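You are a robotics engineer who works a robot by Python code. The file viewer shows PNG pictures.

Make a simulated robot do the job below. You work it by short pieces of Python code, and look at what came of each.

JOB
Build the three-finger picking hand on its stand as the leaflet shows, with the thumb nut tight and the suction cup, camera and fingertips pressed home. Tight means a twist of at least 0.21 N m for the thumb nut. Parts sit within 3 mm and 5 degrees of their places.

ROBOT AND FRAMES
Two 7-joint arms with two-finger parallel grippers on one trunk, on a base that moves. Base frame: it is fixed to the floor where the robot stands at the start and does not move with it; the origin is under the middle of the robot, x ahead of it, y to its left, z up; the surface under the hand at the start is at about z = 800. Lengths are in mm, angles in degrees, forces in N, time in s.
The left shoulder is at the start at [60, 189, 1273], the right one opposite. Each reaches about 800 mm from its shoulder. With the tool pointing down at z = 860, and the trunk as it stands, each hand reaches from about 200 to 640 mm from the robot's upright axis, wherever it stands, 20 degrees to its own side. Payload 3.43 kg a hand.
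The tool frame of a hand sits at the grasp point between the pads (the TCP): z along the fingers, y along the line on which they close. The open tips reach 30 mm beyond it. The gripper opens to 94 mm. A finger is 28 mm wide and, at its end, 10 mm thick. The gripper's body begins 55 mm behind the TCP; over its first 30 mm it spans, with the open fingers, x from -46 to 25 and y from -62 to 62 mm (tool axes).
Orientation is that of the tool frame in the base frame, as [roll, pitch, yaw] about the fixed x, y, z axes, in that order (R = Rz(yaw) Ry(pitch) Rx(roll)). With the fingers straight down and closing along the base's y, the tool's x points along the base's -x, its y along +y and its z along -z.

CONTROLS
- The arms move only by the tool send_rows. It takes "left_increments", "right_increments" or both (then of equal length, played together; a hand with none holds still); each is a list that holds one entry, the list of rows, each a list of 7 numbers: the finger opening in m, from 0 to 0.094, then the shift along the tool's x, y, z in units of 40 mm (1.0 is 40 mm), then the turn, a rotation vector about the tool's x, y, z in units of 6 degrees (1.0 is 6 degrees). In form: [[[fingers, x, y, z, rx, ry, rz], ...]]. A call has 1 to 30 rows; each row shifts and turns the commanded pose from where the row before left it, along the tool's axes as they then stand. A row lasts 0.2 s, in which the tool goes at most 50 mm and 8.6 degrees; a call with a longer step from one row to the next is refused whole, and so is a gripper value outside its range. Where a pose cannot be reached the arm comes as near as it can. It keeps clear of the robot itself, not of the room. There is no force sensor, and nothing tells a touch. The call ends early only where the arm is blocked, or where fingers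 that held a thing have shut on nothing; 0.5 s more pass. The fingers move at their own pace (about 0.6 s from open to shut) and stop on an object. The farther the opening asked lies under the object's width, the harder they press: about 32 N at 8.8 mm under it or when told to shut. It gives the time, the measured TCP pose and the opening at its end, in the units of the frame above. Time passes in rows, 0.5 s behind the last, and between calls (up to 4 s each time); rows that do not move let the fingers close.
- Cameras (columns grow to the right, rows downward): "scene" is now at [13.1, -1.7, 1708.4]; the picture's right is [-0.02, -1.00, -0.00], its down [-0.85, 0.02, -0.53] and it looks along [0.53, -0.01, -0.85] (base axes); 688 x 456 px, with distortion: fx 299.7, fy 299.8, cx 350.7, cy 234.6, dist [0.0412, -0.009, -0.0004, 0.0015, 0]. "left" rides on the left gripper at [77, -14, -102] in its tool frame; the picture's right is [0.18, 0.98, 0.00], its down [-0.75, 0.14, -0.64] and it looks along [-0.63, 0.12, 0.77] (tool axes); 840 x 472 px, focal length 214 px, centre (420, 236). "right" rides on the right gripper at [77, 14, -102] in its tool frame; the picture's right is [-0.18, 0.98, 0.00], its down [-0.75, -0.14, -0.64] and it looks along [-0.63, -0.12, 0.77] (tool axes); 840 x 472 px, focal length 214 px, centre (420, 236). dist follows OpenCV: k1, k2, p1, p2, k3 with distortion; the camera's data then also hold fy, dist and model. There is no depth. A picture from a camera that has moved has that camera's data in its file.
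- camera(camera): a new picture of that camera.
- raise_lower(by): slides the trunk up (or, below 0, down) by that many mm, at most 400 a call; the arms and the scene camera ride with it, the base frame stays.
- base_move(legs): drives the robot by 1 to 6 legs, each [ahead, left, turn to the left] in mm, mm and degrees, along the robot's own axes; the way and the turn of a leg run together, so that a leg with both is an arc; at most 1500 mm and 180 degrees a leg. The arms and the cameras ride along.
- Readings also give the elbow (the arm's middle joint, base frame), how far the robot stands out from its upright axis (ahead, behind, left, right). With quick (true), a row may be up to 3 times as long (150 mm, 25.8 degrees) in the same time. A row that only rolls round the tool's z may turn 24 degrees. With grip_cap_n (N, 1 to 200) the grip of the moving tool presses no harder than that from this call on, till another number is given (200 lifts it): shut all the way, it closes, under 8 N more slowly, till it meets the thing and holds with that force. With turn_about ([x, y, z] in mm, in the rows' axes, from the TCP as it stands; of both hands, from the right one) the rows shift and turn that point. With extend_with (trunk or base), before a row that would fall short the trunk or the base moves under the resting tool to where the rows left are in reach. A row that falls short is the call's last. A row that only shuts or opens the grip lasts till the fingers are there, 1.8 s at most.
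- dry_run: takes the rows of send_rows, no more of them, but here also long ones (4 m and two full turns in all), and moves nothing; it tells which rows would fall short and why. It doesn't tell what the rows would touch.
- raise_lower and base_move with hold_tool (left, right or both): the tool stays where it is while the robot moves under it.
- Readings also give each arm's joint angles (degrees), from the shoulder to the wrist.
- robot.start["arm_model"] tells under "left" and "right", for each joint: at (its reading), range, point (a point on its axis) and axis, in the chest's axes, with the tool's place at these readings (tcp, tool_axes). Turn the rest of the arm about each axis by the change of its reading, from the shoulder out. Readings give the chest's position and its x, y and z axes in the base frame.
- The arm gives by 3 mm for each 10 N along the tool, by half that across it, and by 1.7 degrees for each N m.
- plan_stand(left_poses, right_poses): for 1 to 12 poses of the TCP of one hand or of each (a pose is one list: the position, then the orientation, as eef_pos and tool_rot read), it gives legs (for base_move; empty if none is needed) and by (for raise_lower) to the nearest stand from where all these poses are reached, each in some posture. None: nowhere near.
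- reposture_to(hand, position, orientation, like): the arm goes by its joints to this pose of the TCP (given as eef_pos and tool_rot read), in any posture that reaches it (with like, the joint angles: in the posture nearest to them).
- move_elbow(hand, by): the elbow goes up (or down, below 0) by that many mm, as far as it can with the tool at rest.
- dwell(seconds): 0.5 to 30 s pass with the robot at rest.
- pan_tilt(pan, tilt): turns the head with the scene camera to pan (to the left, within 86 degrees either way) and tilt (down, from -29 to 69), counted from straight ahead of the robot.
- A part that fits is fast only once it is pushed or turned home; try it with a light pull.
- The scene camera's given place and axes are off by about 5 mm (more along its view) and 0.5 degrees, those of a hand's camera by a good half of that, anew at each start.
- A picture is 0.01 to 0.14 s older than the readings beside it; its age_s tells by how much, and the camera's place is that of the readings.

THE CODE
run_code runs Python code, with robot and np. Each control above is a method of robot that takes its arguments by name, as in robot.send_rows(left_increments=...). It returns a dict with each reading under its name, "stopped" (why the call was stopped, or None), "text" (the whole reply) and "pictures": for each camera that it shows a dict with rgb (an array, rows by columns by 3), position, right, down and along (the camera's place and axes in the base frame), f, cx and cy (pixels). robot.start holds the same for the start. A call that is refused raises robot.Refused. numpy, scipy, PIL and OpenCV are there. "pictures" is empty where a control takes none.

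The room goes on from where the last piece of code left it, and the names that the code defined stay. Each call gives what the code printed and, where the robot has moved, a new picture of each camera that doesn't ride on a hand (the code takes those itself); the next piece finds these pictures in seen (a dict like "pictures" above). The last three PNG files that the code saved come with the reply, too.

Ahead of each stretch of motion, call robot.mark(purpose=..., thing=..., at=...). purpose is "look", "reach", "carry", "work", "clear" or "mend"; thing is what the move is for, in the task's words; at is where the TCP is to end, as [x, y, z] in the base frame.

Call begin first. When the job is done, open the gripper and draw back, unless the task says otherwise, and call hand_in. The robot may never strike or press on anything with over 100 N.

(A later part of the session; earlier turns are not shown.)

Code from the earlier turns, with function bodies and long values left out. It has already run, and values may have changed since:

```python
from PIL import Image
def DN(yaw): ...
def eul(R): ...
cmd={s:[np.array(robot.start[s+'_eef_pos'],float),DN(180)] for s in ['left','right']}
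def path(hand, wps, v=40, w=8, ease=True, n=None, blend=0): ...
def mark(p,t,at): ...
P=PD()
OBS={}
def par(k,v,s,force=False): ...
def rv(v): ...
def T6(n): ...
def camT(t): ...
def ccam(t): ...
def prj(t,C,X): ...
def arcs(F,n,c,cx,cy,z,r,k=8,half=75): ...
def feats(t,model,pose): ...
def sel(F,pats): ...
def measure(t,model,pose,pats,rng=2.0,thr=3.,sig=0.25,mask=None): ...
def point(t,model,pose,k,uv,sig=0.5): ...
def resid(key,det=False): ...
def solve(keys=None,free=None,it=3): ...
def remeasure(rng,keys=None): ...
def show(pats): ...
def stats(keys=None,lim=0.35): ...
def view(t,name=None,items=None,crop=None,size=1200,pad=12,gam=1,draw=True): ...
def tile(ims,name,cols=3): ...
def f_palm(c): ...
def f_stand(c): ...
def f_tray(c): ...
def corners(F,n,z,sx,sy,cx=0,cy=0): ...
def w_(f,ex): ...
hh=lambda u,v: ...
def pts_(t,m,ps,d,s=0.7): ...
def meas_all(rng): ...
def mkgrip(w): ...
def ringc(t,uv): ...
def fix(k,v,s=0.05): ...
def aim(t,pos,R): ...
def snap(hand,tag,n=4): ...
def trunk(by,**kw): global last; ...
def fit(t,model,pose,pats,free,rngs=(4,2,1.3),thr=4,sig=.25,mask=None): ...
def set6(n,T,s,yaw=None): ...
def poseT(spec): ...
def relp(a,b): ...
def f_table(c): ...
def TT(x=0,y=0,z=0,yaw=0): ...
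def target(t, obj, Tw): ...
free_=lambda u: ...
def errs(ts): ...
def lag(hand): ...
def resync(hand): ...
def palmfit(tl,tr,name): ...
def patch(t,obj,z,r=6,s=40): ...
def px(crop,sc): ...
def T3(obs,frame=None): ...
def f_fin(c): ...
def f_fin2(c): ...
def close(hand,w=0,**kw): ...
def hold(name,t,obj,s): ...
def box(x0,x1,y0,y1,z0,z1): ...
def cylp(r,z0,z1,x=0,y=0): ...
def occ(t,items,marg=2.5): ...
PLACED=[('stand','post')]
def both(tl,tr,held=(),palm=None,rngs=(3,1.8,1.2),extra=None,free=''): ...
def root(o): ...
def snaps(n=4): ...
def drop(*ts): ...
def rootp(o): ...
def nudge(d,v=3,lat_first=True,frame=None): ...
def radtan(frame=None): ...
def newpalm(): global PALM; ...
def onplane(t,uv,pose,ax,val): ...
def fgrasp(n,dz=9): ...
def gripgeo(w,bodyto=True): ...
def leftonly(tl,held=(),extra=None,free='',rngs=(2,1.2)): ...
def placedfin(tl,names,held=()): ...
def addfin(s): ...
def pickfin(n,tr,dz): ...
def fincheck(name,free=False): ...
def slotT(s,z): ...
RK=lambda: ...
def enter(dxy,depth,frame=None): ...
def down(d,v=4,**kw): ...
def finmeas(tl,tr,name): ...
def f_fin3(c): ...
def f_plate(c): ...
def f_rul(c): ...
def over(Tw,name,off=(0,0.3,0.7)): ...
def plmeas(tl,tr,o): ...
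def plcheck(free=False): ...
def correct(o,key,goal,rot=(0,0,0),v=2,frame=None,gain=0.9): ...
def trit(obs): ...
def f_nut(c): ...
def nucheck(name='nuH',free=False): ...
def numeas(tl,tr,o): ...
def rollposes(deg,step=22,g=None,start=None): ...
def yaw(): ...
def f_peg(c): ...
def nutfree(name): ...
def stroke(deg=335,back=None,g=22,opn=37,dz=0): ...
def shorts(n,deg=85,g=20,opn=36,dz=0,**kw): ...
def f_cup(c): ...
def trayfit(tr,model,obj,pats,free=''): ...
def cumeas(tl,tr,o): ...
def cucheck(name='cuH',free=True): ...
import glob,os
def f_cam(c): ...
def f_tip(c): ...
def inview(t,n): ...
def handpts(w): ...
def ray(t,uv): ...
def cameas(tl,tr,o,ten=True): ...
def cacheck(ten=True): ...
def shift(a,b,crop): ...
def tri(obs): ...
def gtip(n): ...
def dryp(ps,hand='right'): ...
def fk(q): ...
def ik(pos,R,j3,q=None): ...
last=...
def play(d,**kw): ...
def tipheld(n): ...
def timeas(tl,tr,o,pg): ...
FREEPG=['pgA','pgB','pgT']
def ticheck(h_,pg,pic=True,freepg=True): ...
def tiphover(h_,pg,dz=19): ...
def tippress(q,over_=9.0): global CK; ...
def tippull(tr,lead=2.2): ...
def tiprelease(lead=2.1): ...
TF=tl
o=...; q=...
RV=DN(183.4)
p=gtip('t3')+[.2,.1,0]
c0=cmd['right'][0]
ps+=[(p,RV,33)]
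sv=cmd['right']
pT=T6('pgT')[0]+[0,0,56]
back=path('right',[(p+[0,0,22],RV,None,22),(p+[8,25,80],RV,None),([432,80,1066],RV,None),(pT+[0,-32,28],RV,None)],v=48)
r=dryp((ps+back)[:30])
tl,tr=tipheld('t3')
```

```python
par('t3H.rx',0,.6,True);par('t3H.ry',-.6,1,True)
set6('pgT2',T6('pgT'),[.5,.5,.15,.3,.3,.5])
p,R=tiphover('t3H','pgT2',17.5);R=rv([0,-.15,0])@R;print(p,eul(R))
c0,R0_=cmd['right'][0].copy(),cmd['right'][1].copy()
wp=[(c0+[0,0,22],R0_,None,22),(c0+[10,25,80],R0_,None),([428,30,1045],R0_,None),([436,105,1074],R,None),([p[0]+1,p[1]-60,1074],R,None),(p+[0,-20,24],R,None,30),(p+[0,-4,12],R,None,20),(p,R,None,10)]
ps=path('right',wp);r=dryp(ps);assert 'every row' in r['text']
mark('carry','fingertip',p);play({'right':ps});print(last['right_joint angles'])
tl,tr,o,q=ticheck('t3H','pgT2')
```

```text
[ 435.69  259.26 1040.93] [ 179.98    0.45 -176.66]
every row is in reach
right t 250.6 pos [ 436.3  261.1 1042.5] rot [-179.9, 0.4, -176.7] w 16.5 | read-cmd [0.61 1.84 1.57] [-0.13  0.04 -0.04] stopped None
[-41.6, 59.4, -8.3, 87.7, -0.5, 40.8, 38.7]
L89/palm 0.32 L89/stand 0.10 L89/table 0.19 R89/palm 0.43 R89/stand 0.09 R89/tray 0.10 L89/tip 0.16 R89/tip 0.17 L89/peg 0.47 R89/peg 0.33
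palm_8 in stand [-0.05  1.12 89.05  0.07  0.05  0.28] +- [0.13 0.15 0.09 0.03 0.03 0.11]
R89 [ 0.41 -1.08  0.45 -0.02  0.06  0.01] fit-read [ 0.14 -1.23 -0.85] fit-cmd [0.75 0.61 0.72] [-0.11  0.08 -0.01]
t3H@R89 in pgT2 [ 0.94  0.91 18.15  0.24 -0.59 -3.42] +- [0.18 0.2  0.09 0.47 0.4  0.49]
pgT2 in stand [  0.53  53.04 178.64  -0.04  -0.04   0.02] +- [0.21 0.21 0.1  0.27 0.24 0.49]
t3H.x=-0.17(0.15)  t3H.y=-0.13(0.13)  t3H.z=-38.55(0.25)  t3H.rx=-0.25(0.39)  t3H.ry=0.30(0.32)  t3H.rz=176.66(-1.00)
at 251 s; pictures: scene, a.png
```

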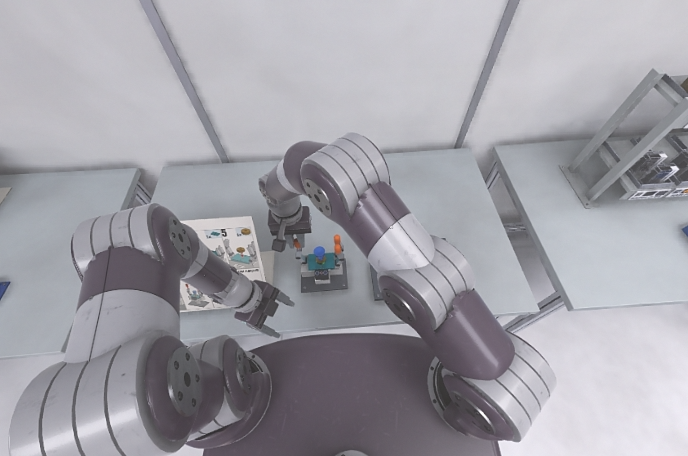

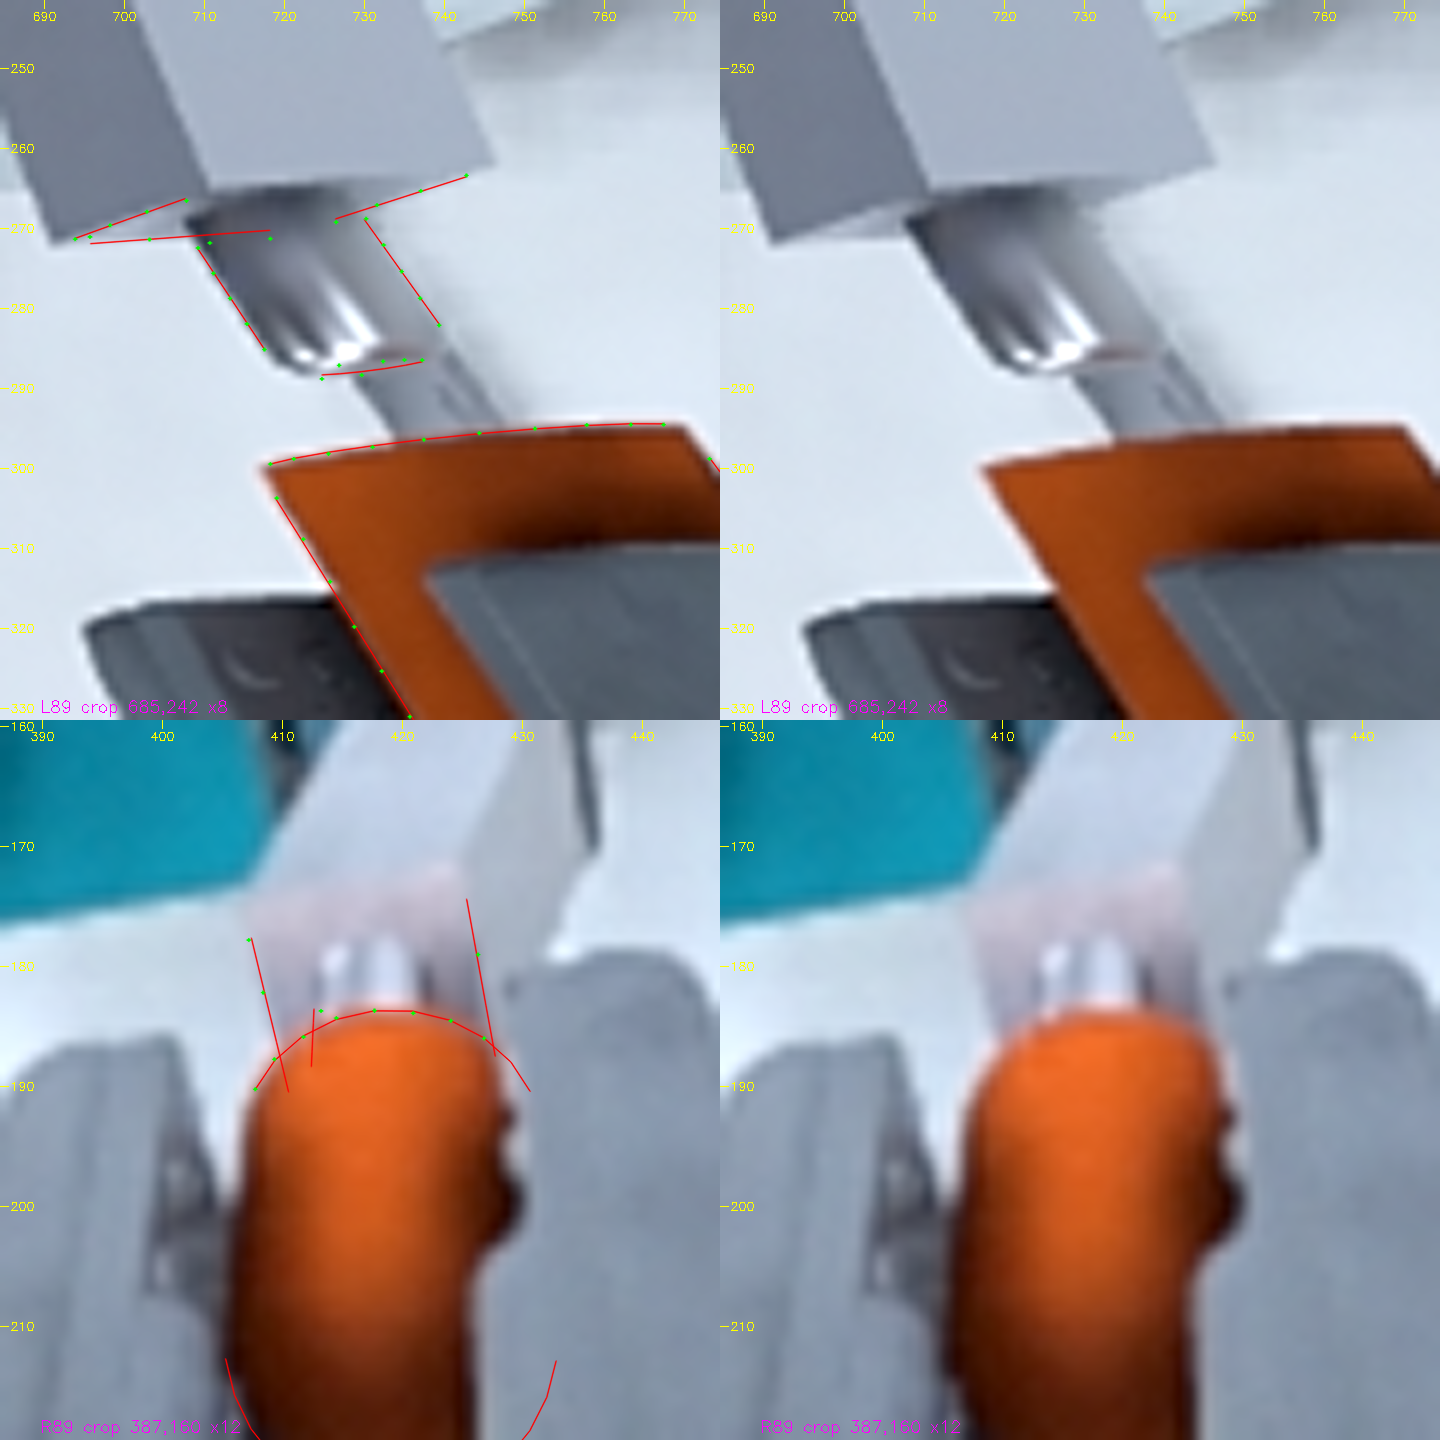

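```python
mark('carry','fingertip',cmd['right'][0]-[0,0,4.2])
correct(o,[0,0,0],[0,0,14],v=3,frame='pgT2',gain=.75)
tl,tr,o,q=ticheck('t3H','pgT2')
```

```text
right t 251.9 pos [ 435.8  258.  1038. ] rot [-179.9, 0.4, -176.7] w 16.5 | read-cmd [ 0.77 -0.53  1.21] [-0.13  0.04 -0.04] stopped None
L90/palm 0.34 L90/stand 0.09 L90/table 0.16 R90/palm 0.21 R90/stand 0.11 R90/tray 0.12 L90/tip 0.14 R90/tip 0.16 L90/peg 0.37 R90/peg 0.29
palm_8 in stand [-0.08  1.03 89.04  0.08  0.05  0.14] +- [0.14 0.15 0.09 0.03 0.03 0.12]
R90 [0.07 0.48 0.13 0.07 0.07 0.03] fit-read [ 0.33  0.39 -0.31] fit-cmd [ 1.1  -0.15  0.91] [-0.03  0.06 -0.01]
t3H@R90 in pgT2 [ 0.61 -0.43 14.01  0.38 -0.59 -3.23] +- [0.14 0.16 0.08 0.47 0.41 0.48]
pgT2 in stand [  0.51  52.93 178.63   0.01   0.04  -0.17] +- [0.19 0.2  0.1  0.27 0.24 0.48]
t3H.x=-0.22(0.15)  t3H.y=-0.07(0.12)  t3H.z=-38.74(0.25)  t3H.rx=-0.37(0.40)  t3H.ry=0.20(0.32)  t3H.rz=176.66(-1.00)
at 252 s; pictures: scene, a.png
```

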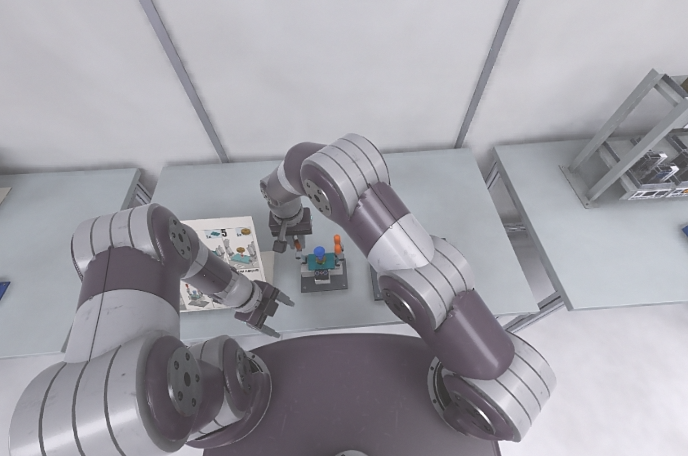

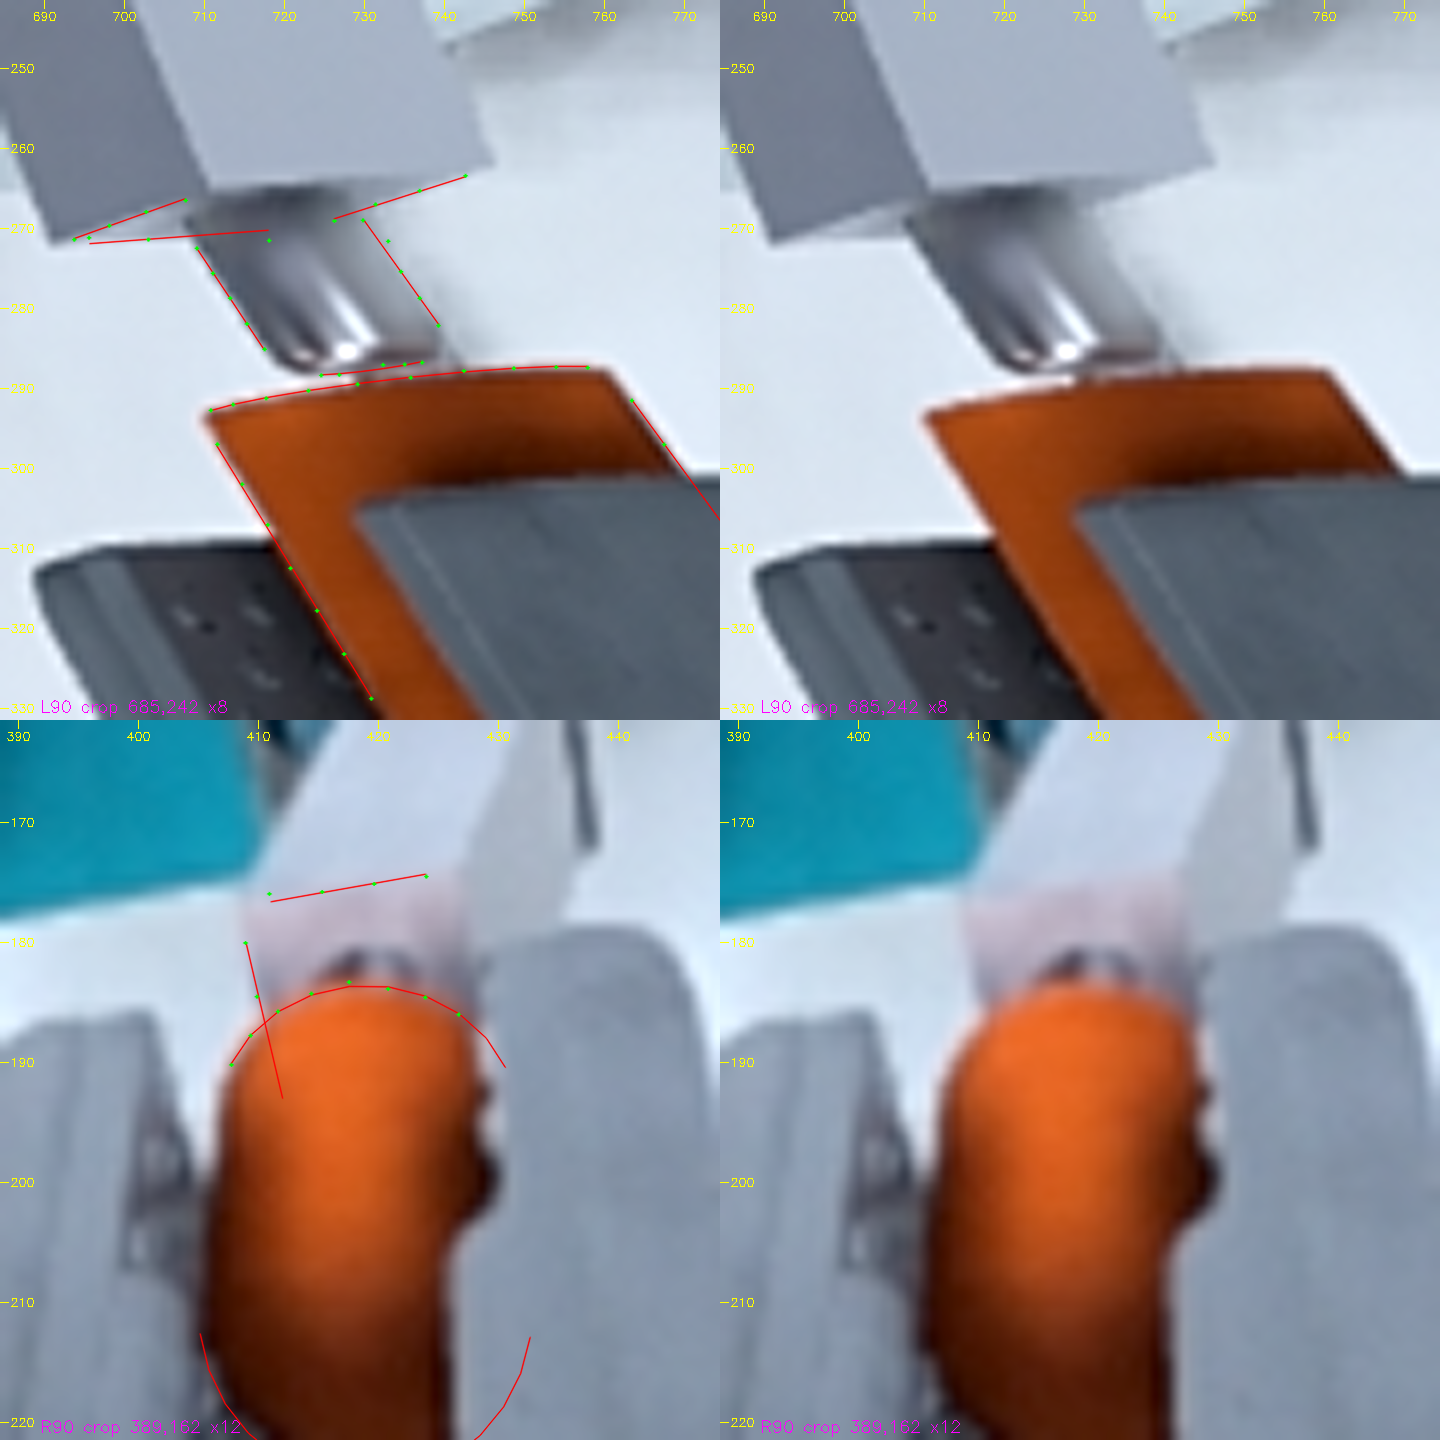

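```python
mark('work','fingertip',cmd['right'][0]-[0,0,7])
enter((-0.45,0.3),7)
tl,tr,o,q=ticheck('t3H','pgT2');TF=tl
```

```text
right t 253.6 pos [ 435.4  259.5 1029.7] rot [-179.9, 0.4, -176.7] w 16.5 | read-cmd [ 0.84  0.69 -0.09] [-0.13  0.04 -0.04] stopped None
L91/palm 0.34 L91/stand 0.09 L91/table 0.17 R91/palm 0.44 R91/stand 0.12 R91/tray 0.09 L91/tip 0.16 R91/tip 0.37 L91/peg 0.17 R91/peg 0.06
palm_8 in stand [-0.08  0.82 89.03  0.08  0.05  0.16] +- [0.13 0.15 0.09 0.03 0.03 0.11]
R91 [ 0.21 -0.51  0.23 -0.03  0.02  0.02] fit-read [ 0.8  -0.73 -0.17] fit-cmd [ 1.64 -0.04 -0.26] [-0.06  0.04 -0.02]
t3H@R91 in pgT2 [ 0.35  0.01  6.05  0.28 -0.45 -3.33] +- [0.15 0.18 0.1  0.49 0.43 0.47]
pgT2 in stand [  0.59  52.96 178.66   0.05   0.1   -0.07] +- [0.19 0.22 0.11 0.28 0.25 0.47]
t3H.x=0.05(0.16)  t3H.y=-0.18(0.14)  t3H.z=-38.49(0.25)  t3H.rx=-0.34(0.41)  t3H.ry=-0.02(0.34)  t3H.rz=176.66(-1.00)
at 254 s; pictures: scene, a.png
```

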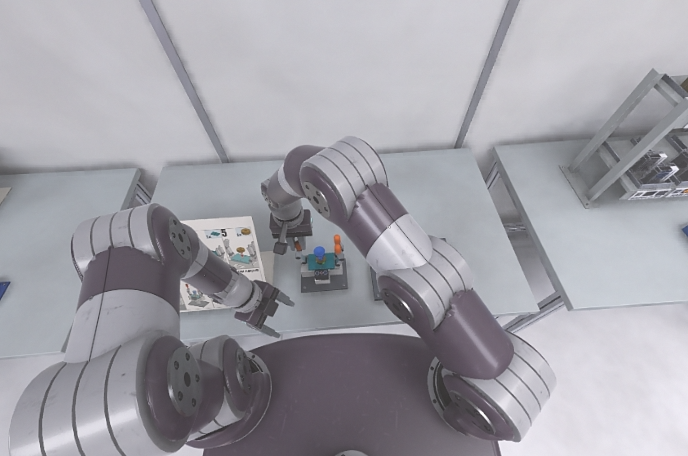

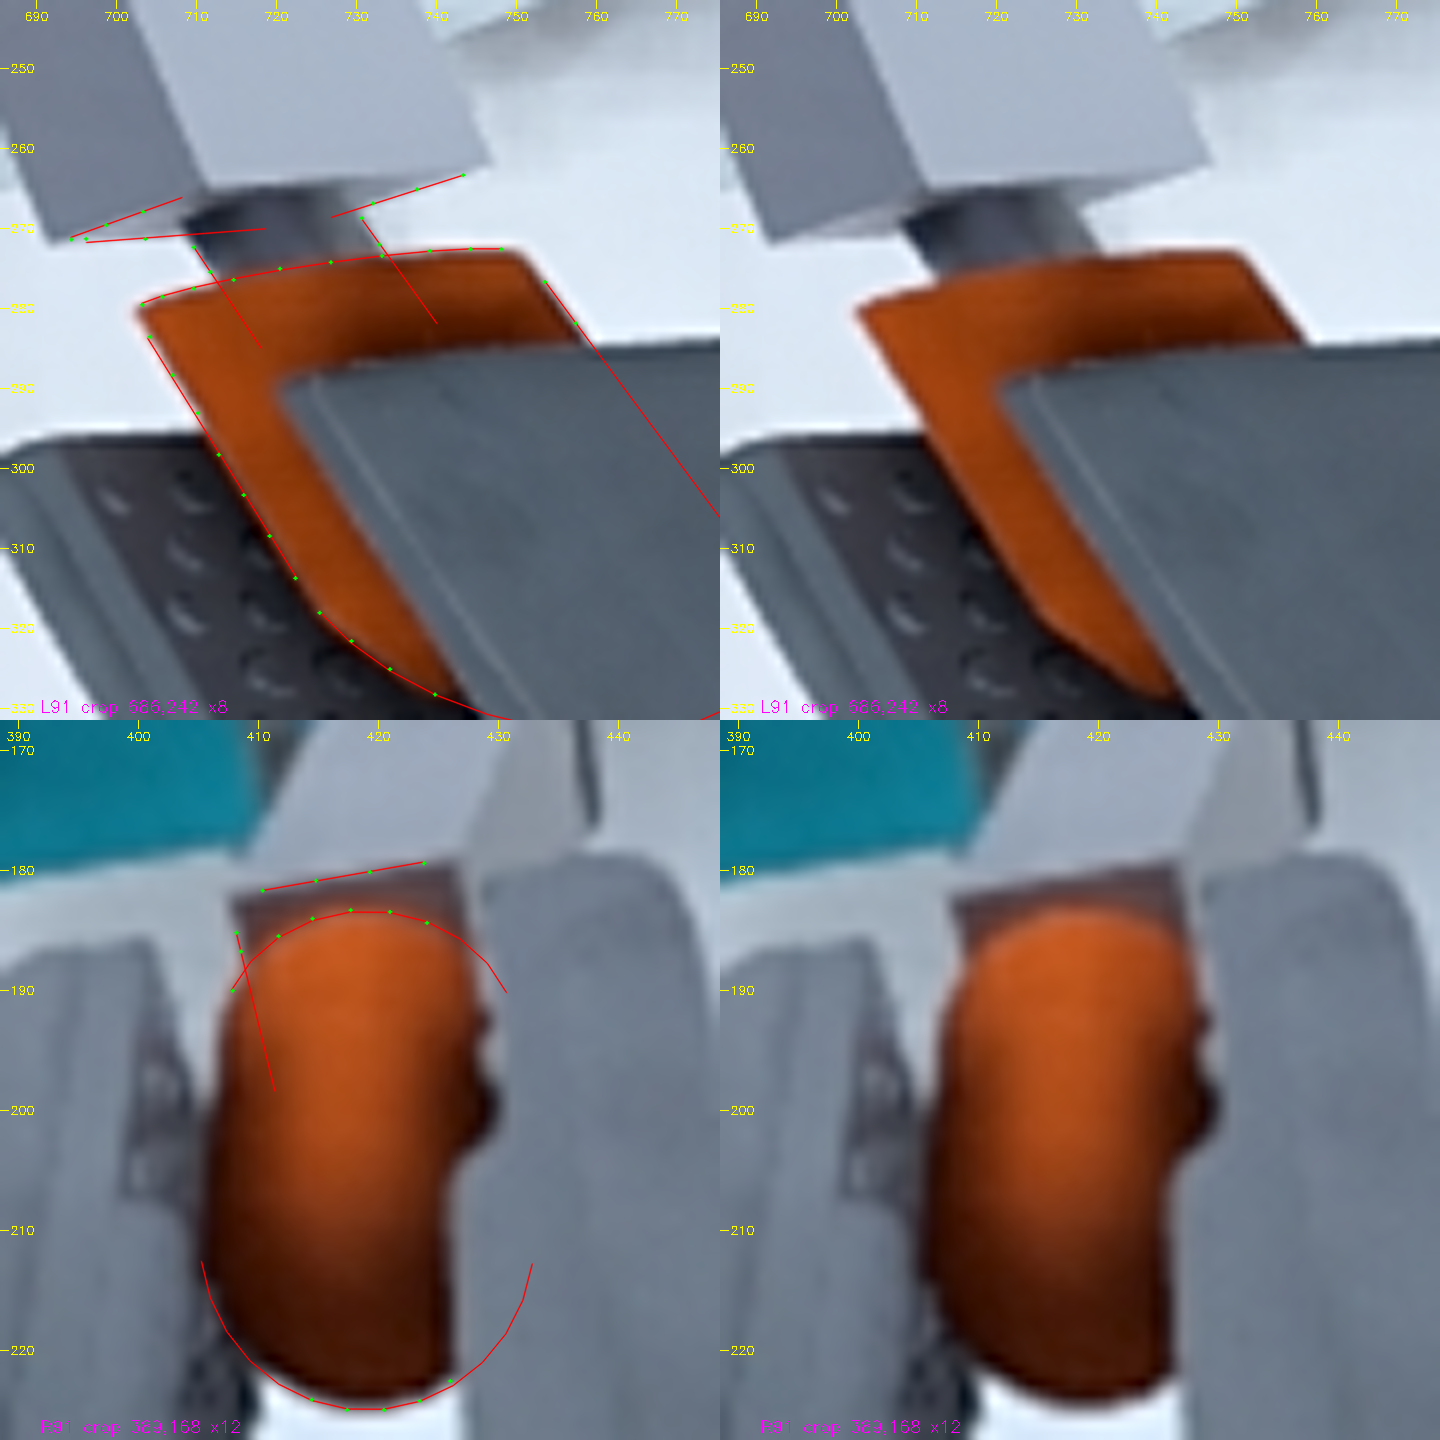

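```python
tippress(q)
tl,tr,o,q=ticheck('t3H','pgT2',freepg=False);TP=(tl,tr);print('trunk',shift(TF,tl,(580,100,700,170)))
if q[2]<0.9:
    os.replace('a.png','b.png');tippull(tr)
    tl,tr,o,q=ticheck('t3H','pgT2',freepg=False);print('trunk',shift(TF,tl,(580,100,700,170)))
```

```text
right t 255.0 pos [ 435.5  259.4 1024.6] rot [180.0, 0.6, -176.6] w 16.5 | read-cmd [0.94 0.59 9.86] [-0.01 -0.15  0.06] stopped None
L92/palm 0.31 L92/stand 0.09 L92/table 0.26 R92/palm 0.48 R92/stand 0.12 R92/tray 0.11 L92/tip 0.20 R92/tip 0.41 L92/peg 0.13 R92/peg 0.07
palm_8 in stand [ 0.08  0.82 89.07  0.07  0.05  0.32] +- [0.12 0.16 0.09 0.03 0.03 0.11]
R92 [-0.01 -0.08 -0.59  0.01  0.05 -0.04] fit-read [ 0.2  -0.09 -0.82] fit-cmd [1.14 0.5  9.05] [-0.   -0.11  0.01]
t3H@R92 in pgT2 [ 0.06  0.57  0.03  0.14 -0.06 -3.31] +- [0.18 0.23 0.14 0.41 0.37 0.02]
pgT2 in stand [  0.59  52.96 178.66   0.05   0.1   -0.07] +- [0. 0. 0. 0. 0. 0.]
t3H.x=-0.01(0.16)  t3H.y=-0.16(0.15)  t3H.z=-38.77(0.26)  t3H.rx=-0.17(0.42)  t3H.ry=-0.57(0.36)  t3H.rz=176.66(-1.00)
trunk [ 1.23 -0.93]
right t 256.2 pos [ 434.5  258.9 1022.8] rot [179.9, 0.5, -176.6] w 16.5 | read-cmd [-0.06  0.09 -3.18] [ 0.08 -0.04  0.06] stopped None
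L93/palm 0.35 L93/stand 0.11 L93/table 0.13 R93/palm 0.48 R93/stand 0.13 R93/tray 0.10 L93/tip 0.18 R93/tip 0.40 L93/peg 0.49
palm_8 in stand [ 0.02  0.86 89.04  0.07  0.05  0.35] +- [0.13 0.15 0.09 0.03 0.03 0.11]
R93 [ 0.56 -0.72  0.26 -0.06 -0.   -0.02] fit-read [1.23 0.03 0.97] fit-cmd [ 1.17  0.12 -2.21] [ 0.04 -0.04  0.03]
t3H@R93 in pgT2 [-0.13  0.24  0.28  0.16 -0.02 -3.28] +- [0.21 0.23 0.14 0.41 0.37 0.02]
pgT2 in stand [  0.59  52.96 178.66   0.05   0.1   -0.07] +- [0. 0. 0. 0. 0. 0.]
t3H.x=0.13(0.16)  t3H.y=-0.18(0.15)  t3H.z=-38.51(0.26)  t3H.rx=-0.15(0.42)  t3H.ry=-0.54(0.36)  t3H.rz=176.66(-1.00)
trunk [-0.49  0.05]
at 256 s; pictures: scene, b.png, a.png
```

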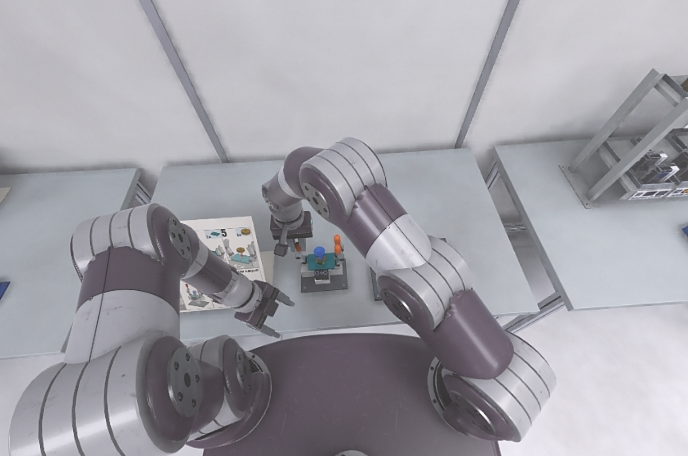

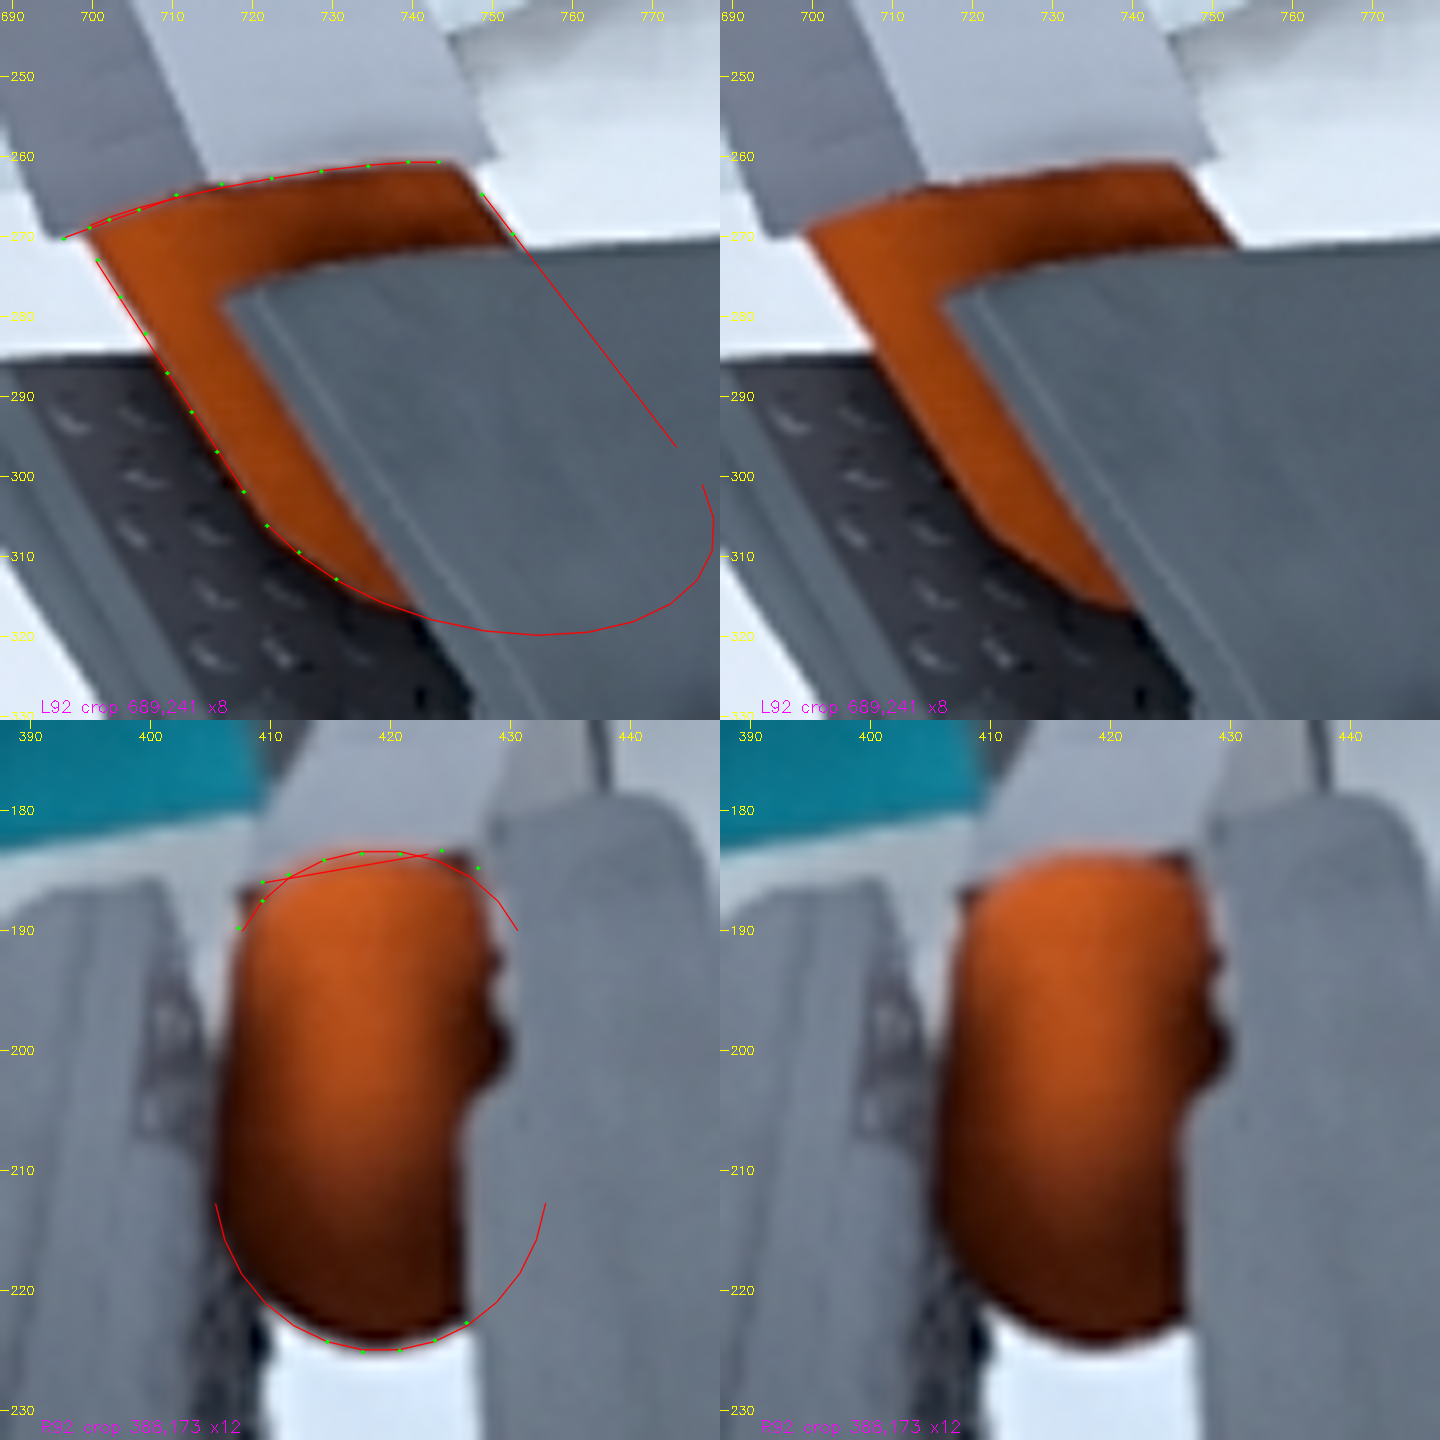

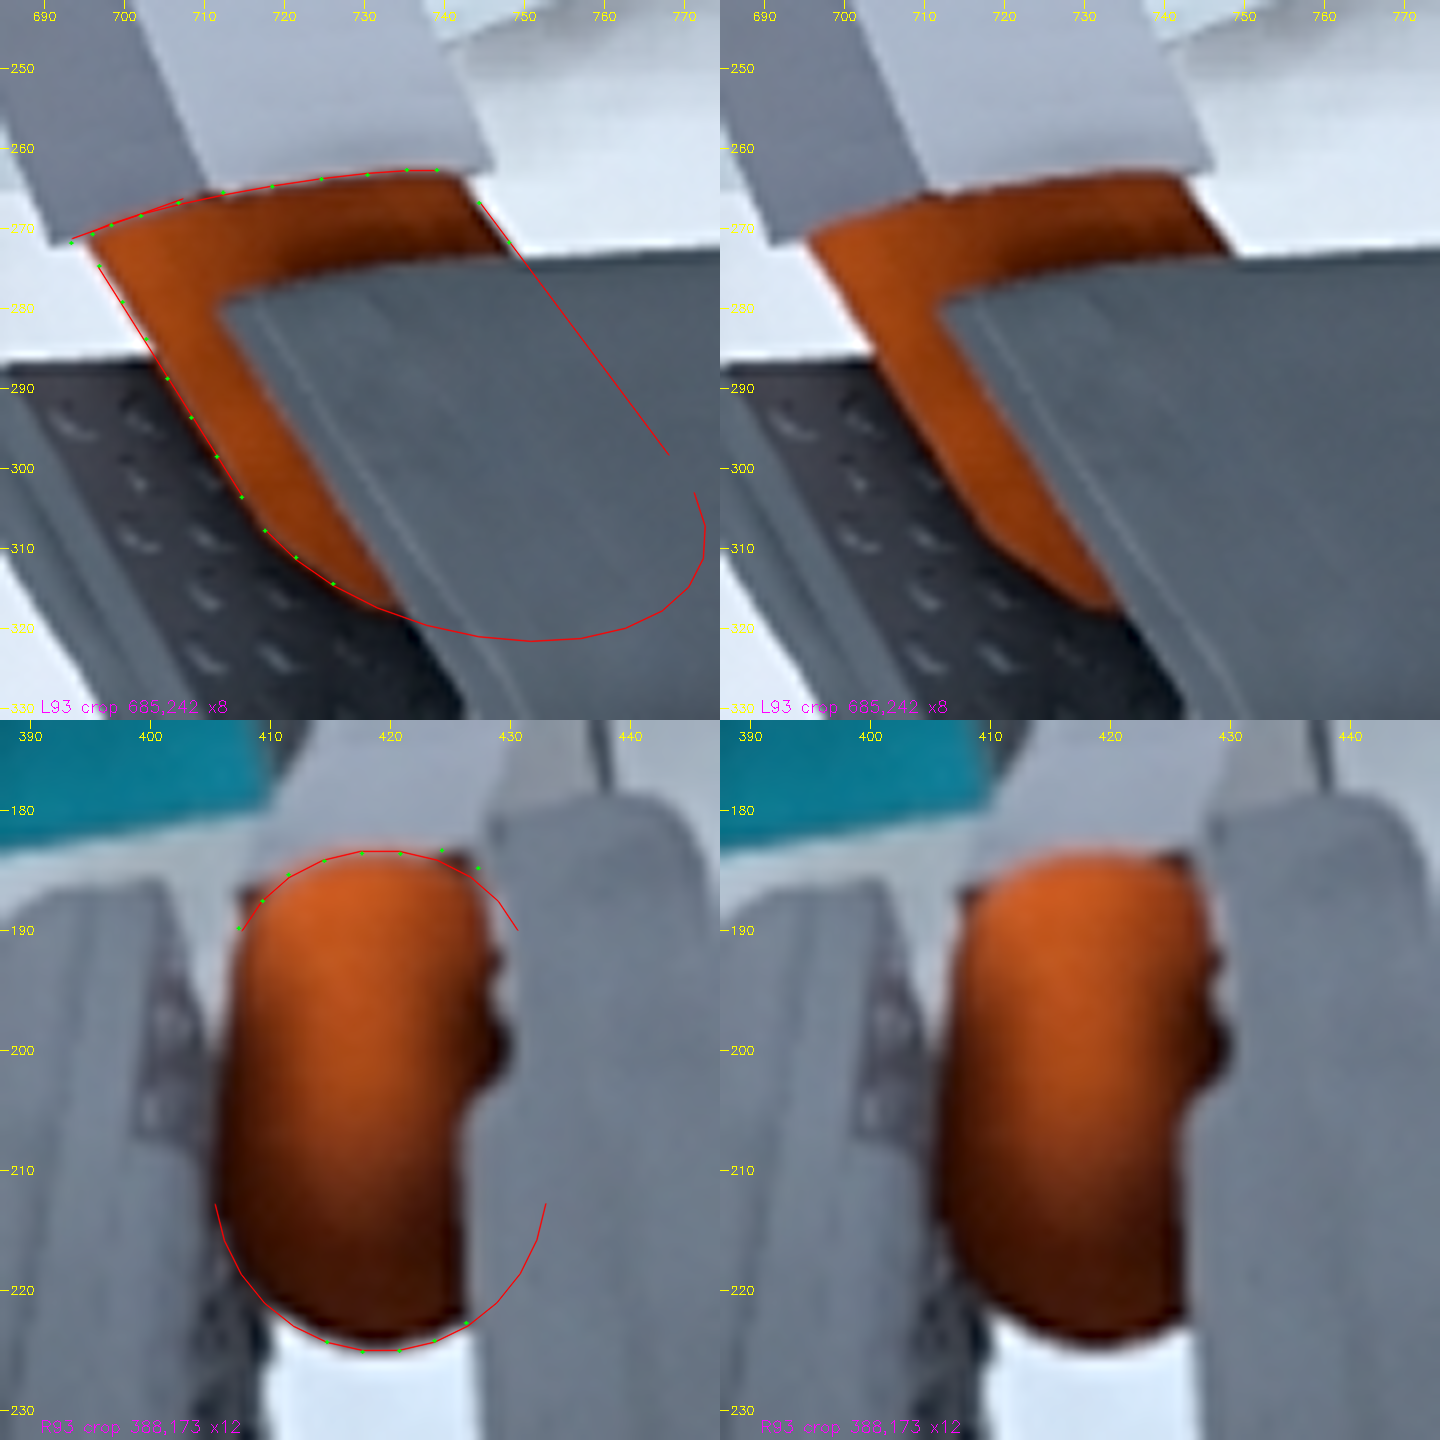

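```python
set6('tipT',poseT(o),[.5,.5,.5,1,1,-1]);PLACED.append(('tipT','tip'));FREEPG.remove('pgT')
c0,R0_=cmd['right'][0].copy(),cmd['right'][1].copy();END=np.array([425,130,1175.])
ps=[(c0-[0,0,2.1],R0_,0),(c0-[0,0,2.1],R0_,44)]+path('right',[(c0+[0,0,34],R0_,44,20),(c0+[-2,-18,80],R0_,70),(END,R0_,70)])
r=dryp(ps);assert 'every row' in r['text']
mark('clear','fingertip',END);play({'right':ps})
tl,tr=snaps()
def fin(rg):
    for t in(tl,tr):
        def om(n):
            d=lambda k:np.linalg.norm(T6(k)[0]-camT(t)[0])
            return occ(t,[x for x in PLACED if x[0] not in(n,'stand','plate') and (x[1]!='finP' or n in('nutA','cup','plate') and x[0]=='fT' and t==tl) and (x[1]=='finP' or d(x[0])<d(n))],1.2)
        for n in('tipA','tipB','tipT'): measure(t,'tip',n,'*',rg,4,.3,om(n))
        measure(t,'cup','cup','lip? _sbN _ss*' if t==tl else 'lipX',rg,3,.3,om('cup'))
        measure(t,'cam','cam','s* v* l1 l2',rg,3,.3,om('cam'))
        measure(t,'nut','nutA','t* _b*',rg,3,.3,om('nutA'))
both(tl,tr,extra=fin,free='tipA.* tipB.* tipT.* cup.* cam.* nutA.z',rngs=(3,2.5,1.5,1.2))
for n in('nutA','cup','cam','tipA','tipB','tipT'): relp(n,'stand')
for t,nm,cr in((tl,'a.png',(500,70,820,350)),(tr,'b.png',(300,0,840,300))):
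    Image.fromarray(np.ascontiguousarray(view(t,None,[],crop=cr,size=1650,gam=.85)[::-1,::-1])).save(nm)
```

```text
every row is in reach
right t 258.8 pos [ 426.9  129.8 1175. ] rot [179.8, 0.6, -176.7] w 69.9 | read-cmd [ 1.9 -0.2  0. ] [ 0.18 -0.14 -0.04] stopped None
L94/palm 0.32 L94/stand 0.06 L94/table 0.20 R94/palm 0.41 R94/stand 0.12 R94/tray 0.06 L94/tip 0.34 L94/tip 0.35 L94/tip 0.39 L94/cup 0.25 L94/cam 0.35 L94/nut 0.37 R94/tip 0.20 R94/tip 0.21 R94/tip 0.28 R94/cup 0.09 R94/cam 0.38 R94/nut 0.44
palm_8 in stand [-0.23  0.61 88.93  0.07  0.05 -0.19] +- [0.17 0.15 0.09 0.03 0.03 0.19]
R94 [ 0.32 -0.72  0.93  0.05  0.13  0.03] fit-read [ 0.18 -0.53  0.22] fit-cmd [ 2.08 -0.73  0.22] [ 0.29  0.02 -0.01]
nutA in stand [  0.21   0.3  111.1    0.13   0.01  62.7 ] +- [0.   0.   0.12 0.   0.   0.  ]
cup in stand [  0.34   0.19 157.38   0.18   0.21  -3.39] +- [0.15 0.17 0.12 0.24 0.22 0.  ]
cam in stand [-41.09   0.5  100.49  -0.29   0.36   0.09] +- [0.09 0.11 0.13 0.27 0.33 0.25]
tipA in stand [-15.43 -52.8  179.08   1.12   0.07  -3.42] +- [0.14 0.18 0.15 0.46 0.39 0.  ]
tipB in stand [ 14.56 -53.17 179.05   0.58   0.05  -3.43] +- [0.15 0.19 0.15 0.49 0.43 0.  ]
tipT in stand [  0.58  53.88 178.85  -0.05   0.19  -3.35] +- [0.14 0.15 0.13 0.35 0.36 0.  ]
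at 259 s; pictures: scene, a.png, b.png
```

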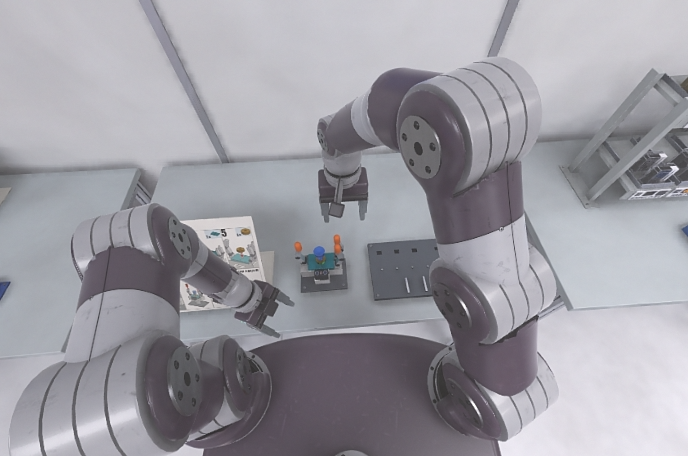

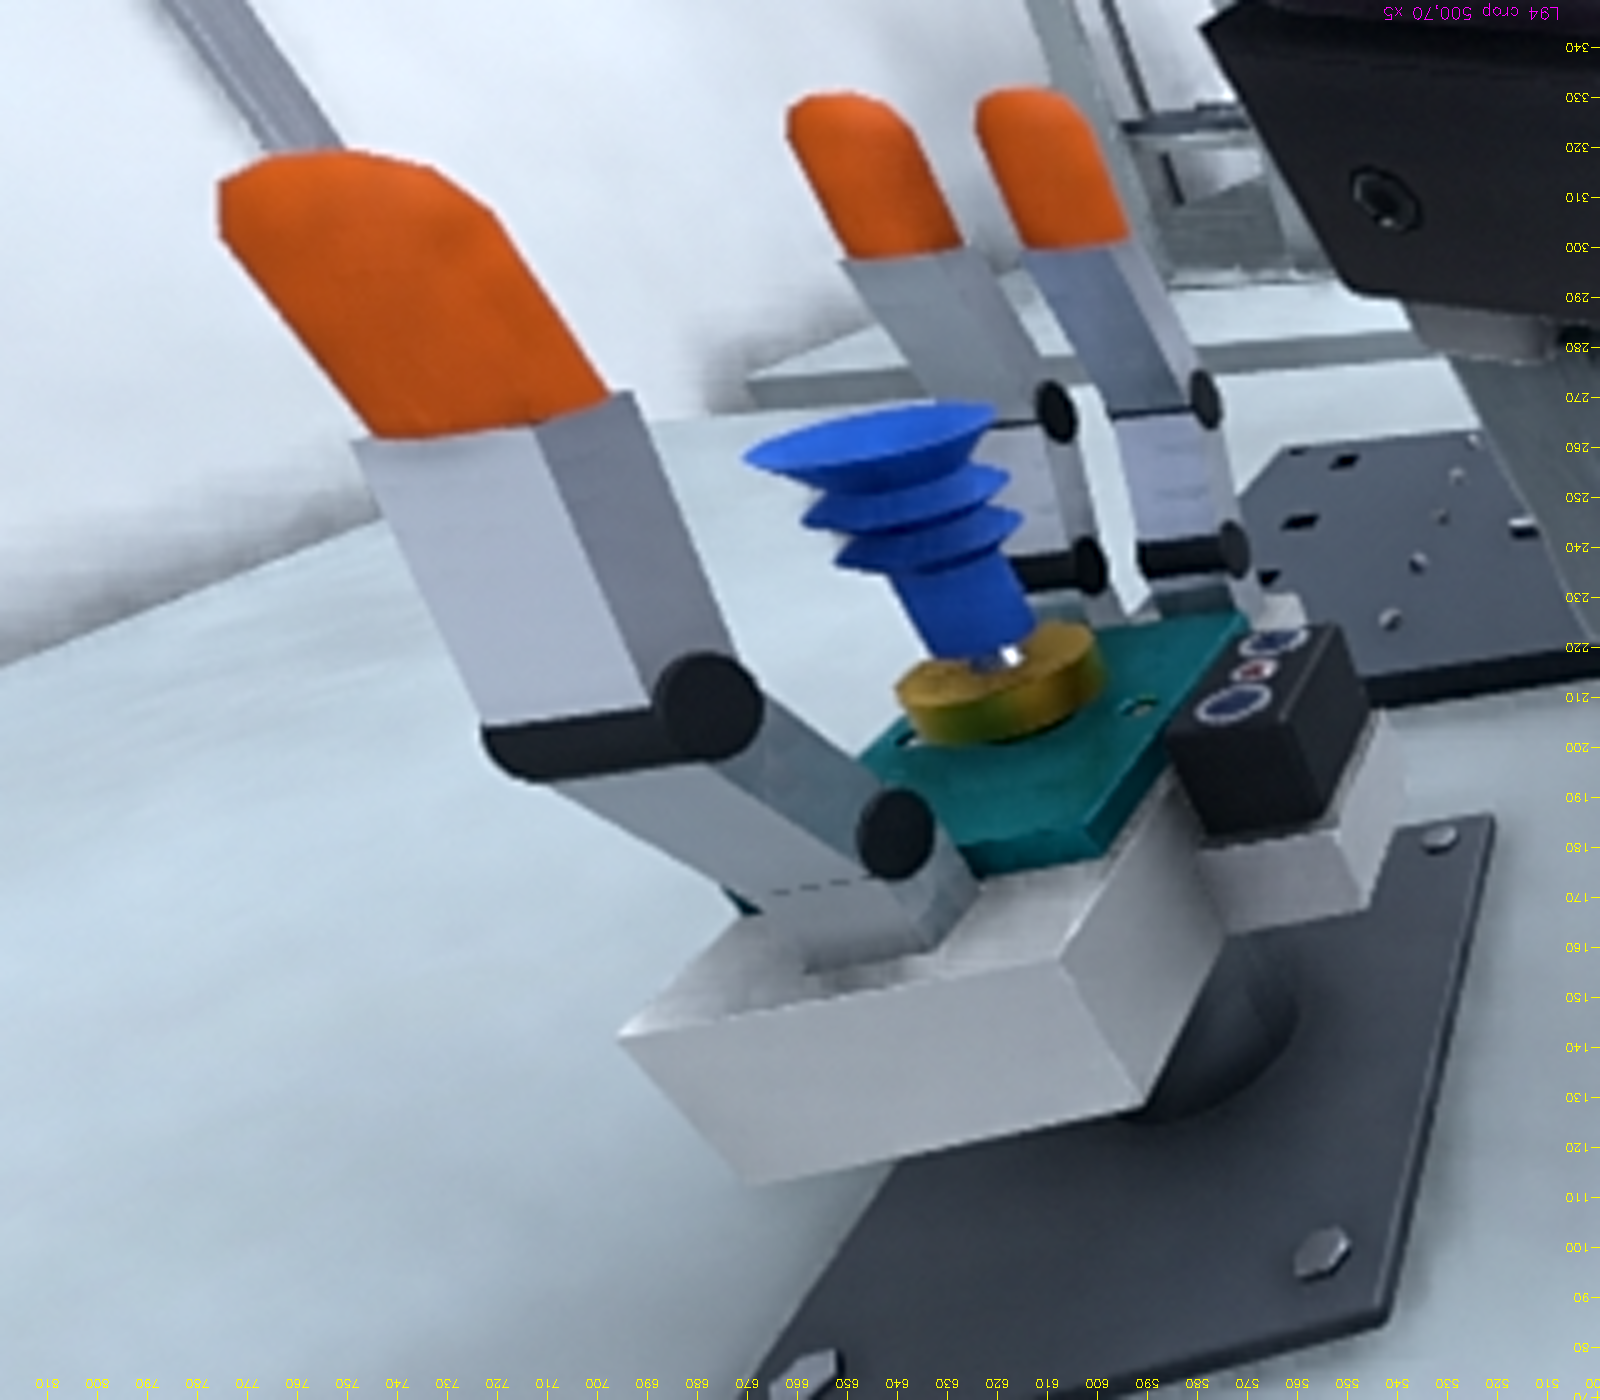

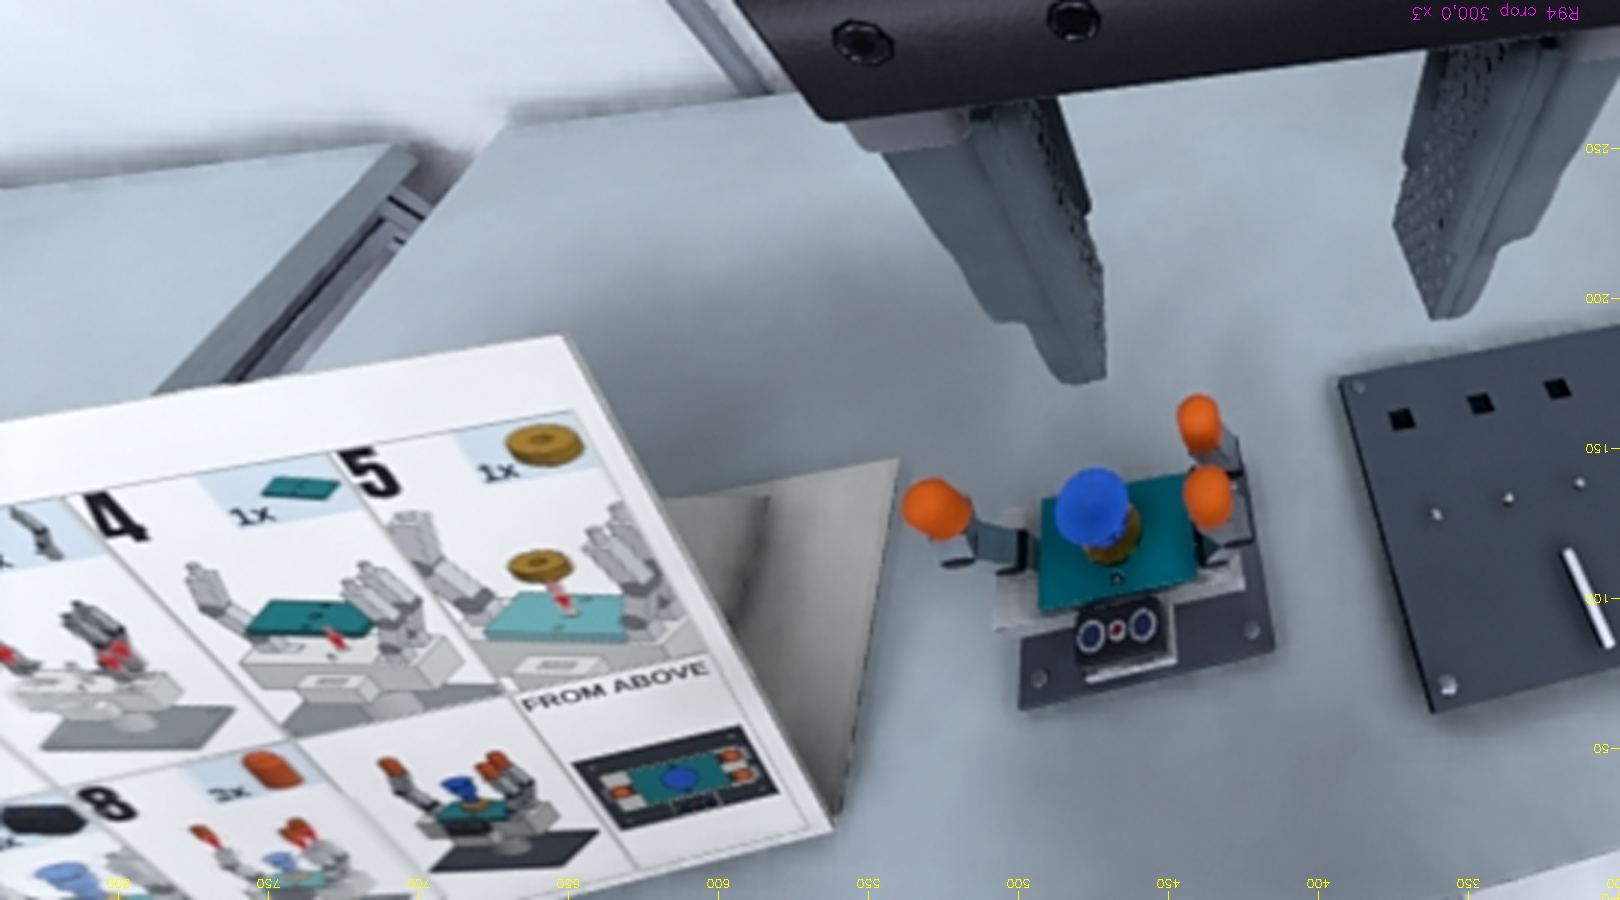

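```python
print('nut height on tray',P['nut0.z']-P['tray.z'],'nut top over plate',P['nutA.z']-P['plate.z'])
u=prj('R94',camT('R94'),np.array([[P['nut0.x'],P['nut0.y'],P['tray.z']]]))[0];print('nut spot on the tray in R94',u)
ims=[]
for t in('L43','L44'):
    print(t,[k for k in OBS if k[0]==t and k[1]=='nut'])
    k=[k for k in OBS if k[0]==t and k[1]=='nut']
    if k: ims.append(view(t,None,[('nut',k[0][2],'t* _b*')],size=700,draw=False,gam=.6,pad=16))
ims.append(view('R94',None,[],crop=(int(u[0])-40,int(u[1])-40,int(u[0])+40,int(u[1])+40),size=700))
tile(ims,'a.png',3)
Image.fromarray(np.ascontiguousarray(view('R93',None,[],crop=(480,0,840,330),size=1500,gam=.9)[::-1,::-1])).save('b.png')
Image.fromarray(np.ascontiguousarray(view('R74',None,[],crop=(560,0,840,300),size=1500,gam=.9)[::-1,::-1])).save('c.png')
```

```text
nut height on tray 13.919445744871382 nut top over plate 14.030198307174715
nut spot on the tray in R94 [348.87 105.98]
L43 [('L43', 'nut', 'nuH@R43')]
L44 []
at 259 s; pictures: a.png, b.png, c.png
```

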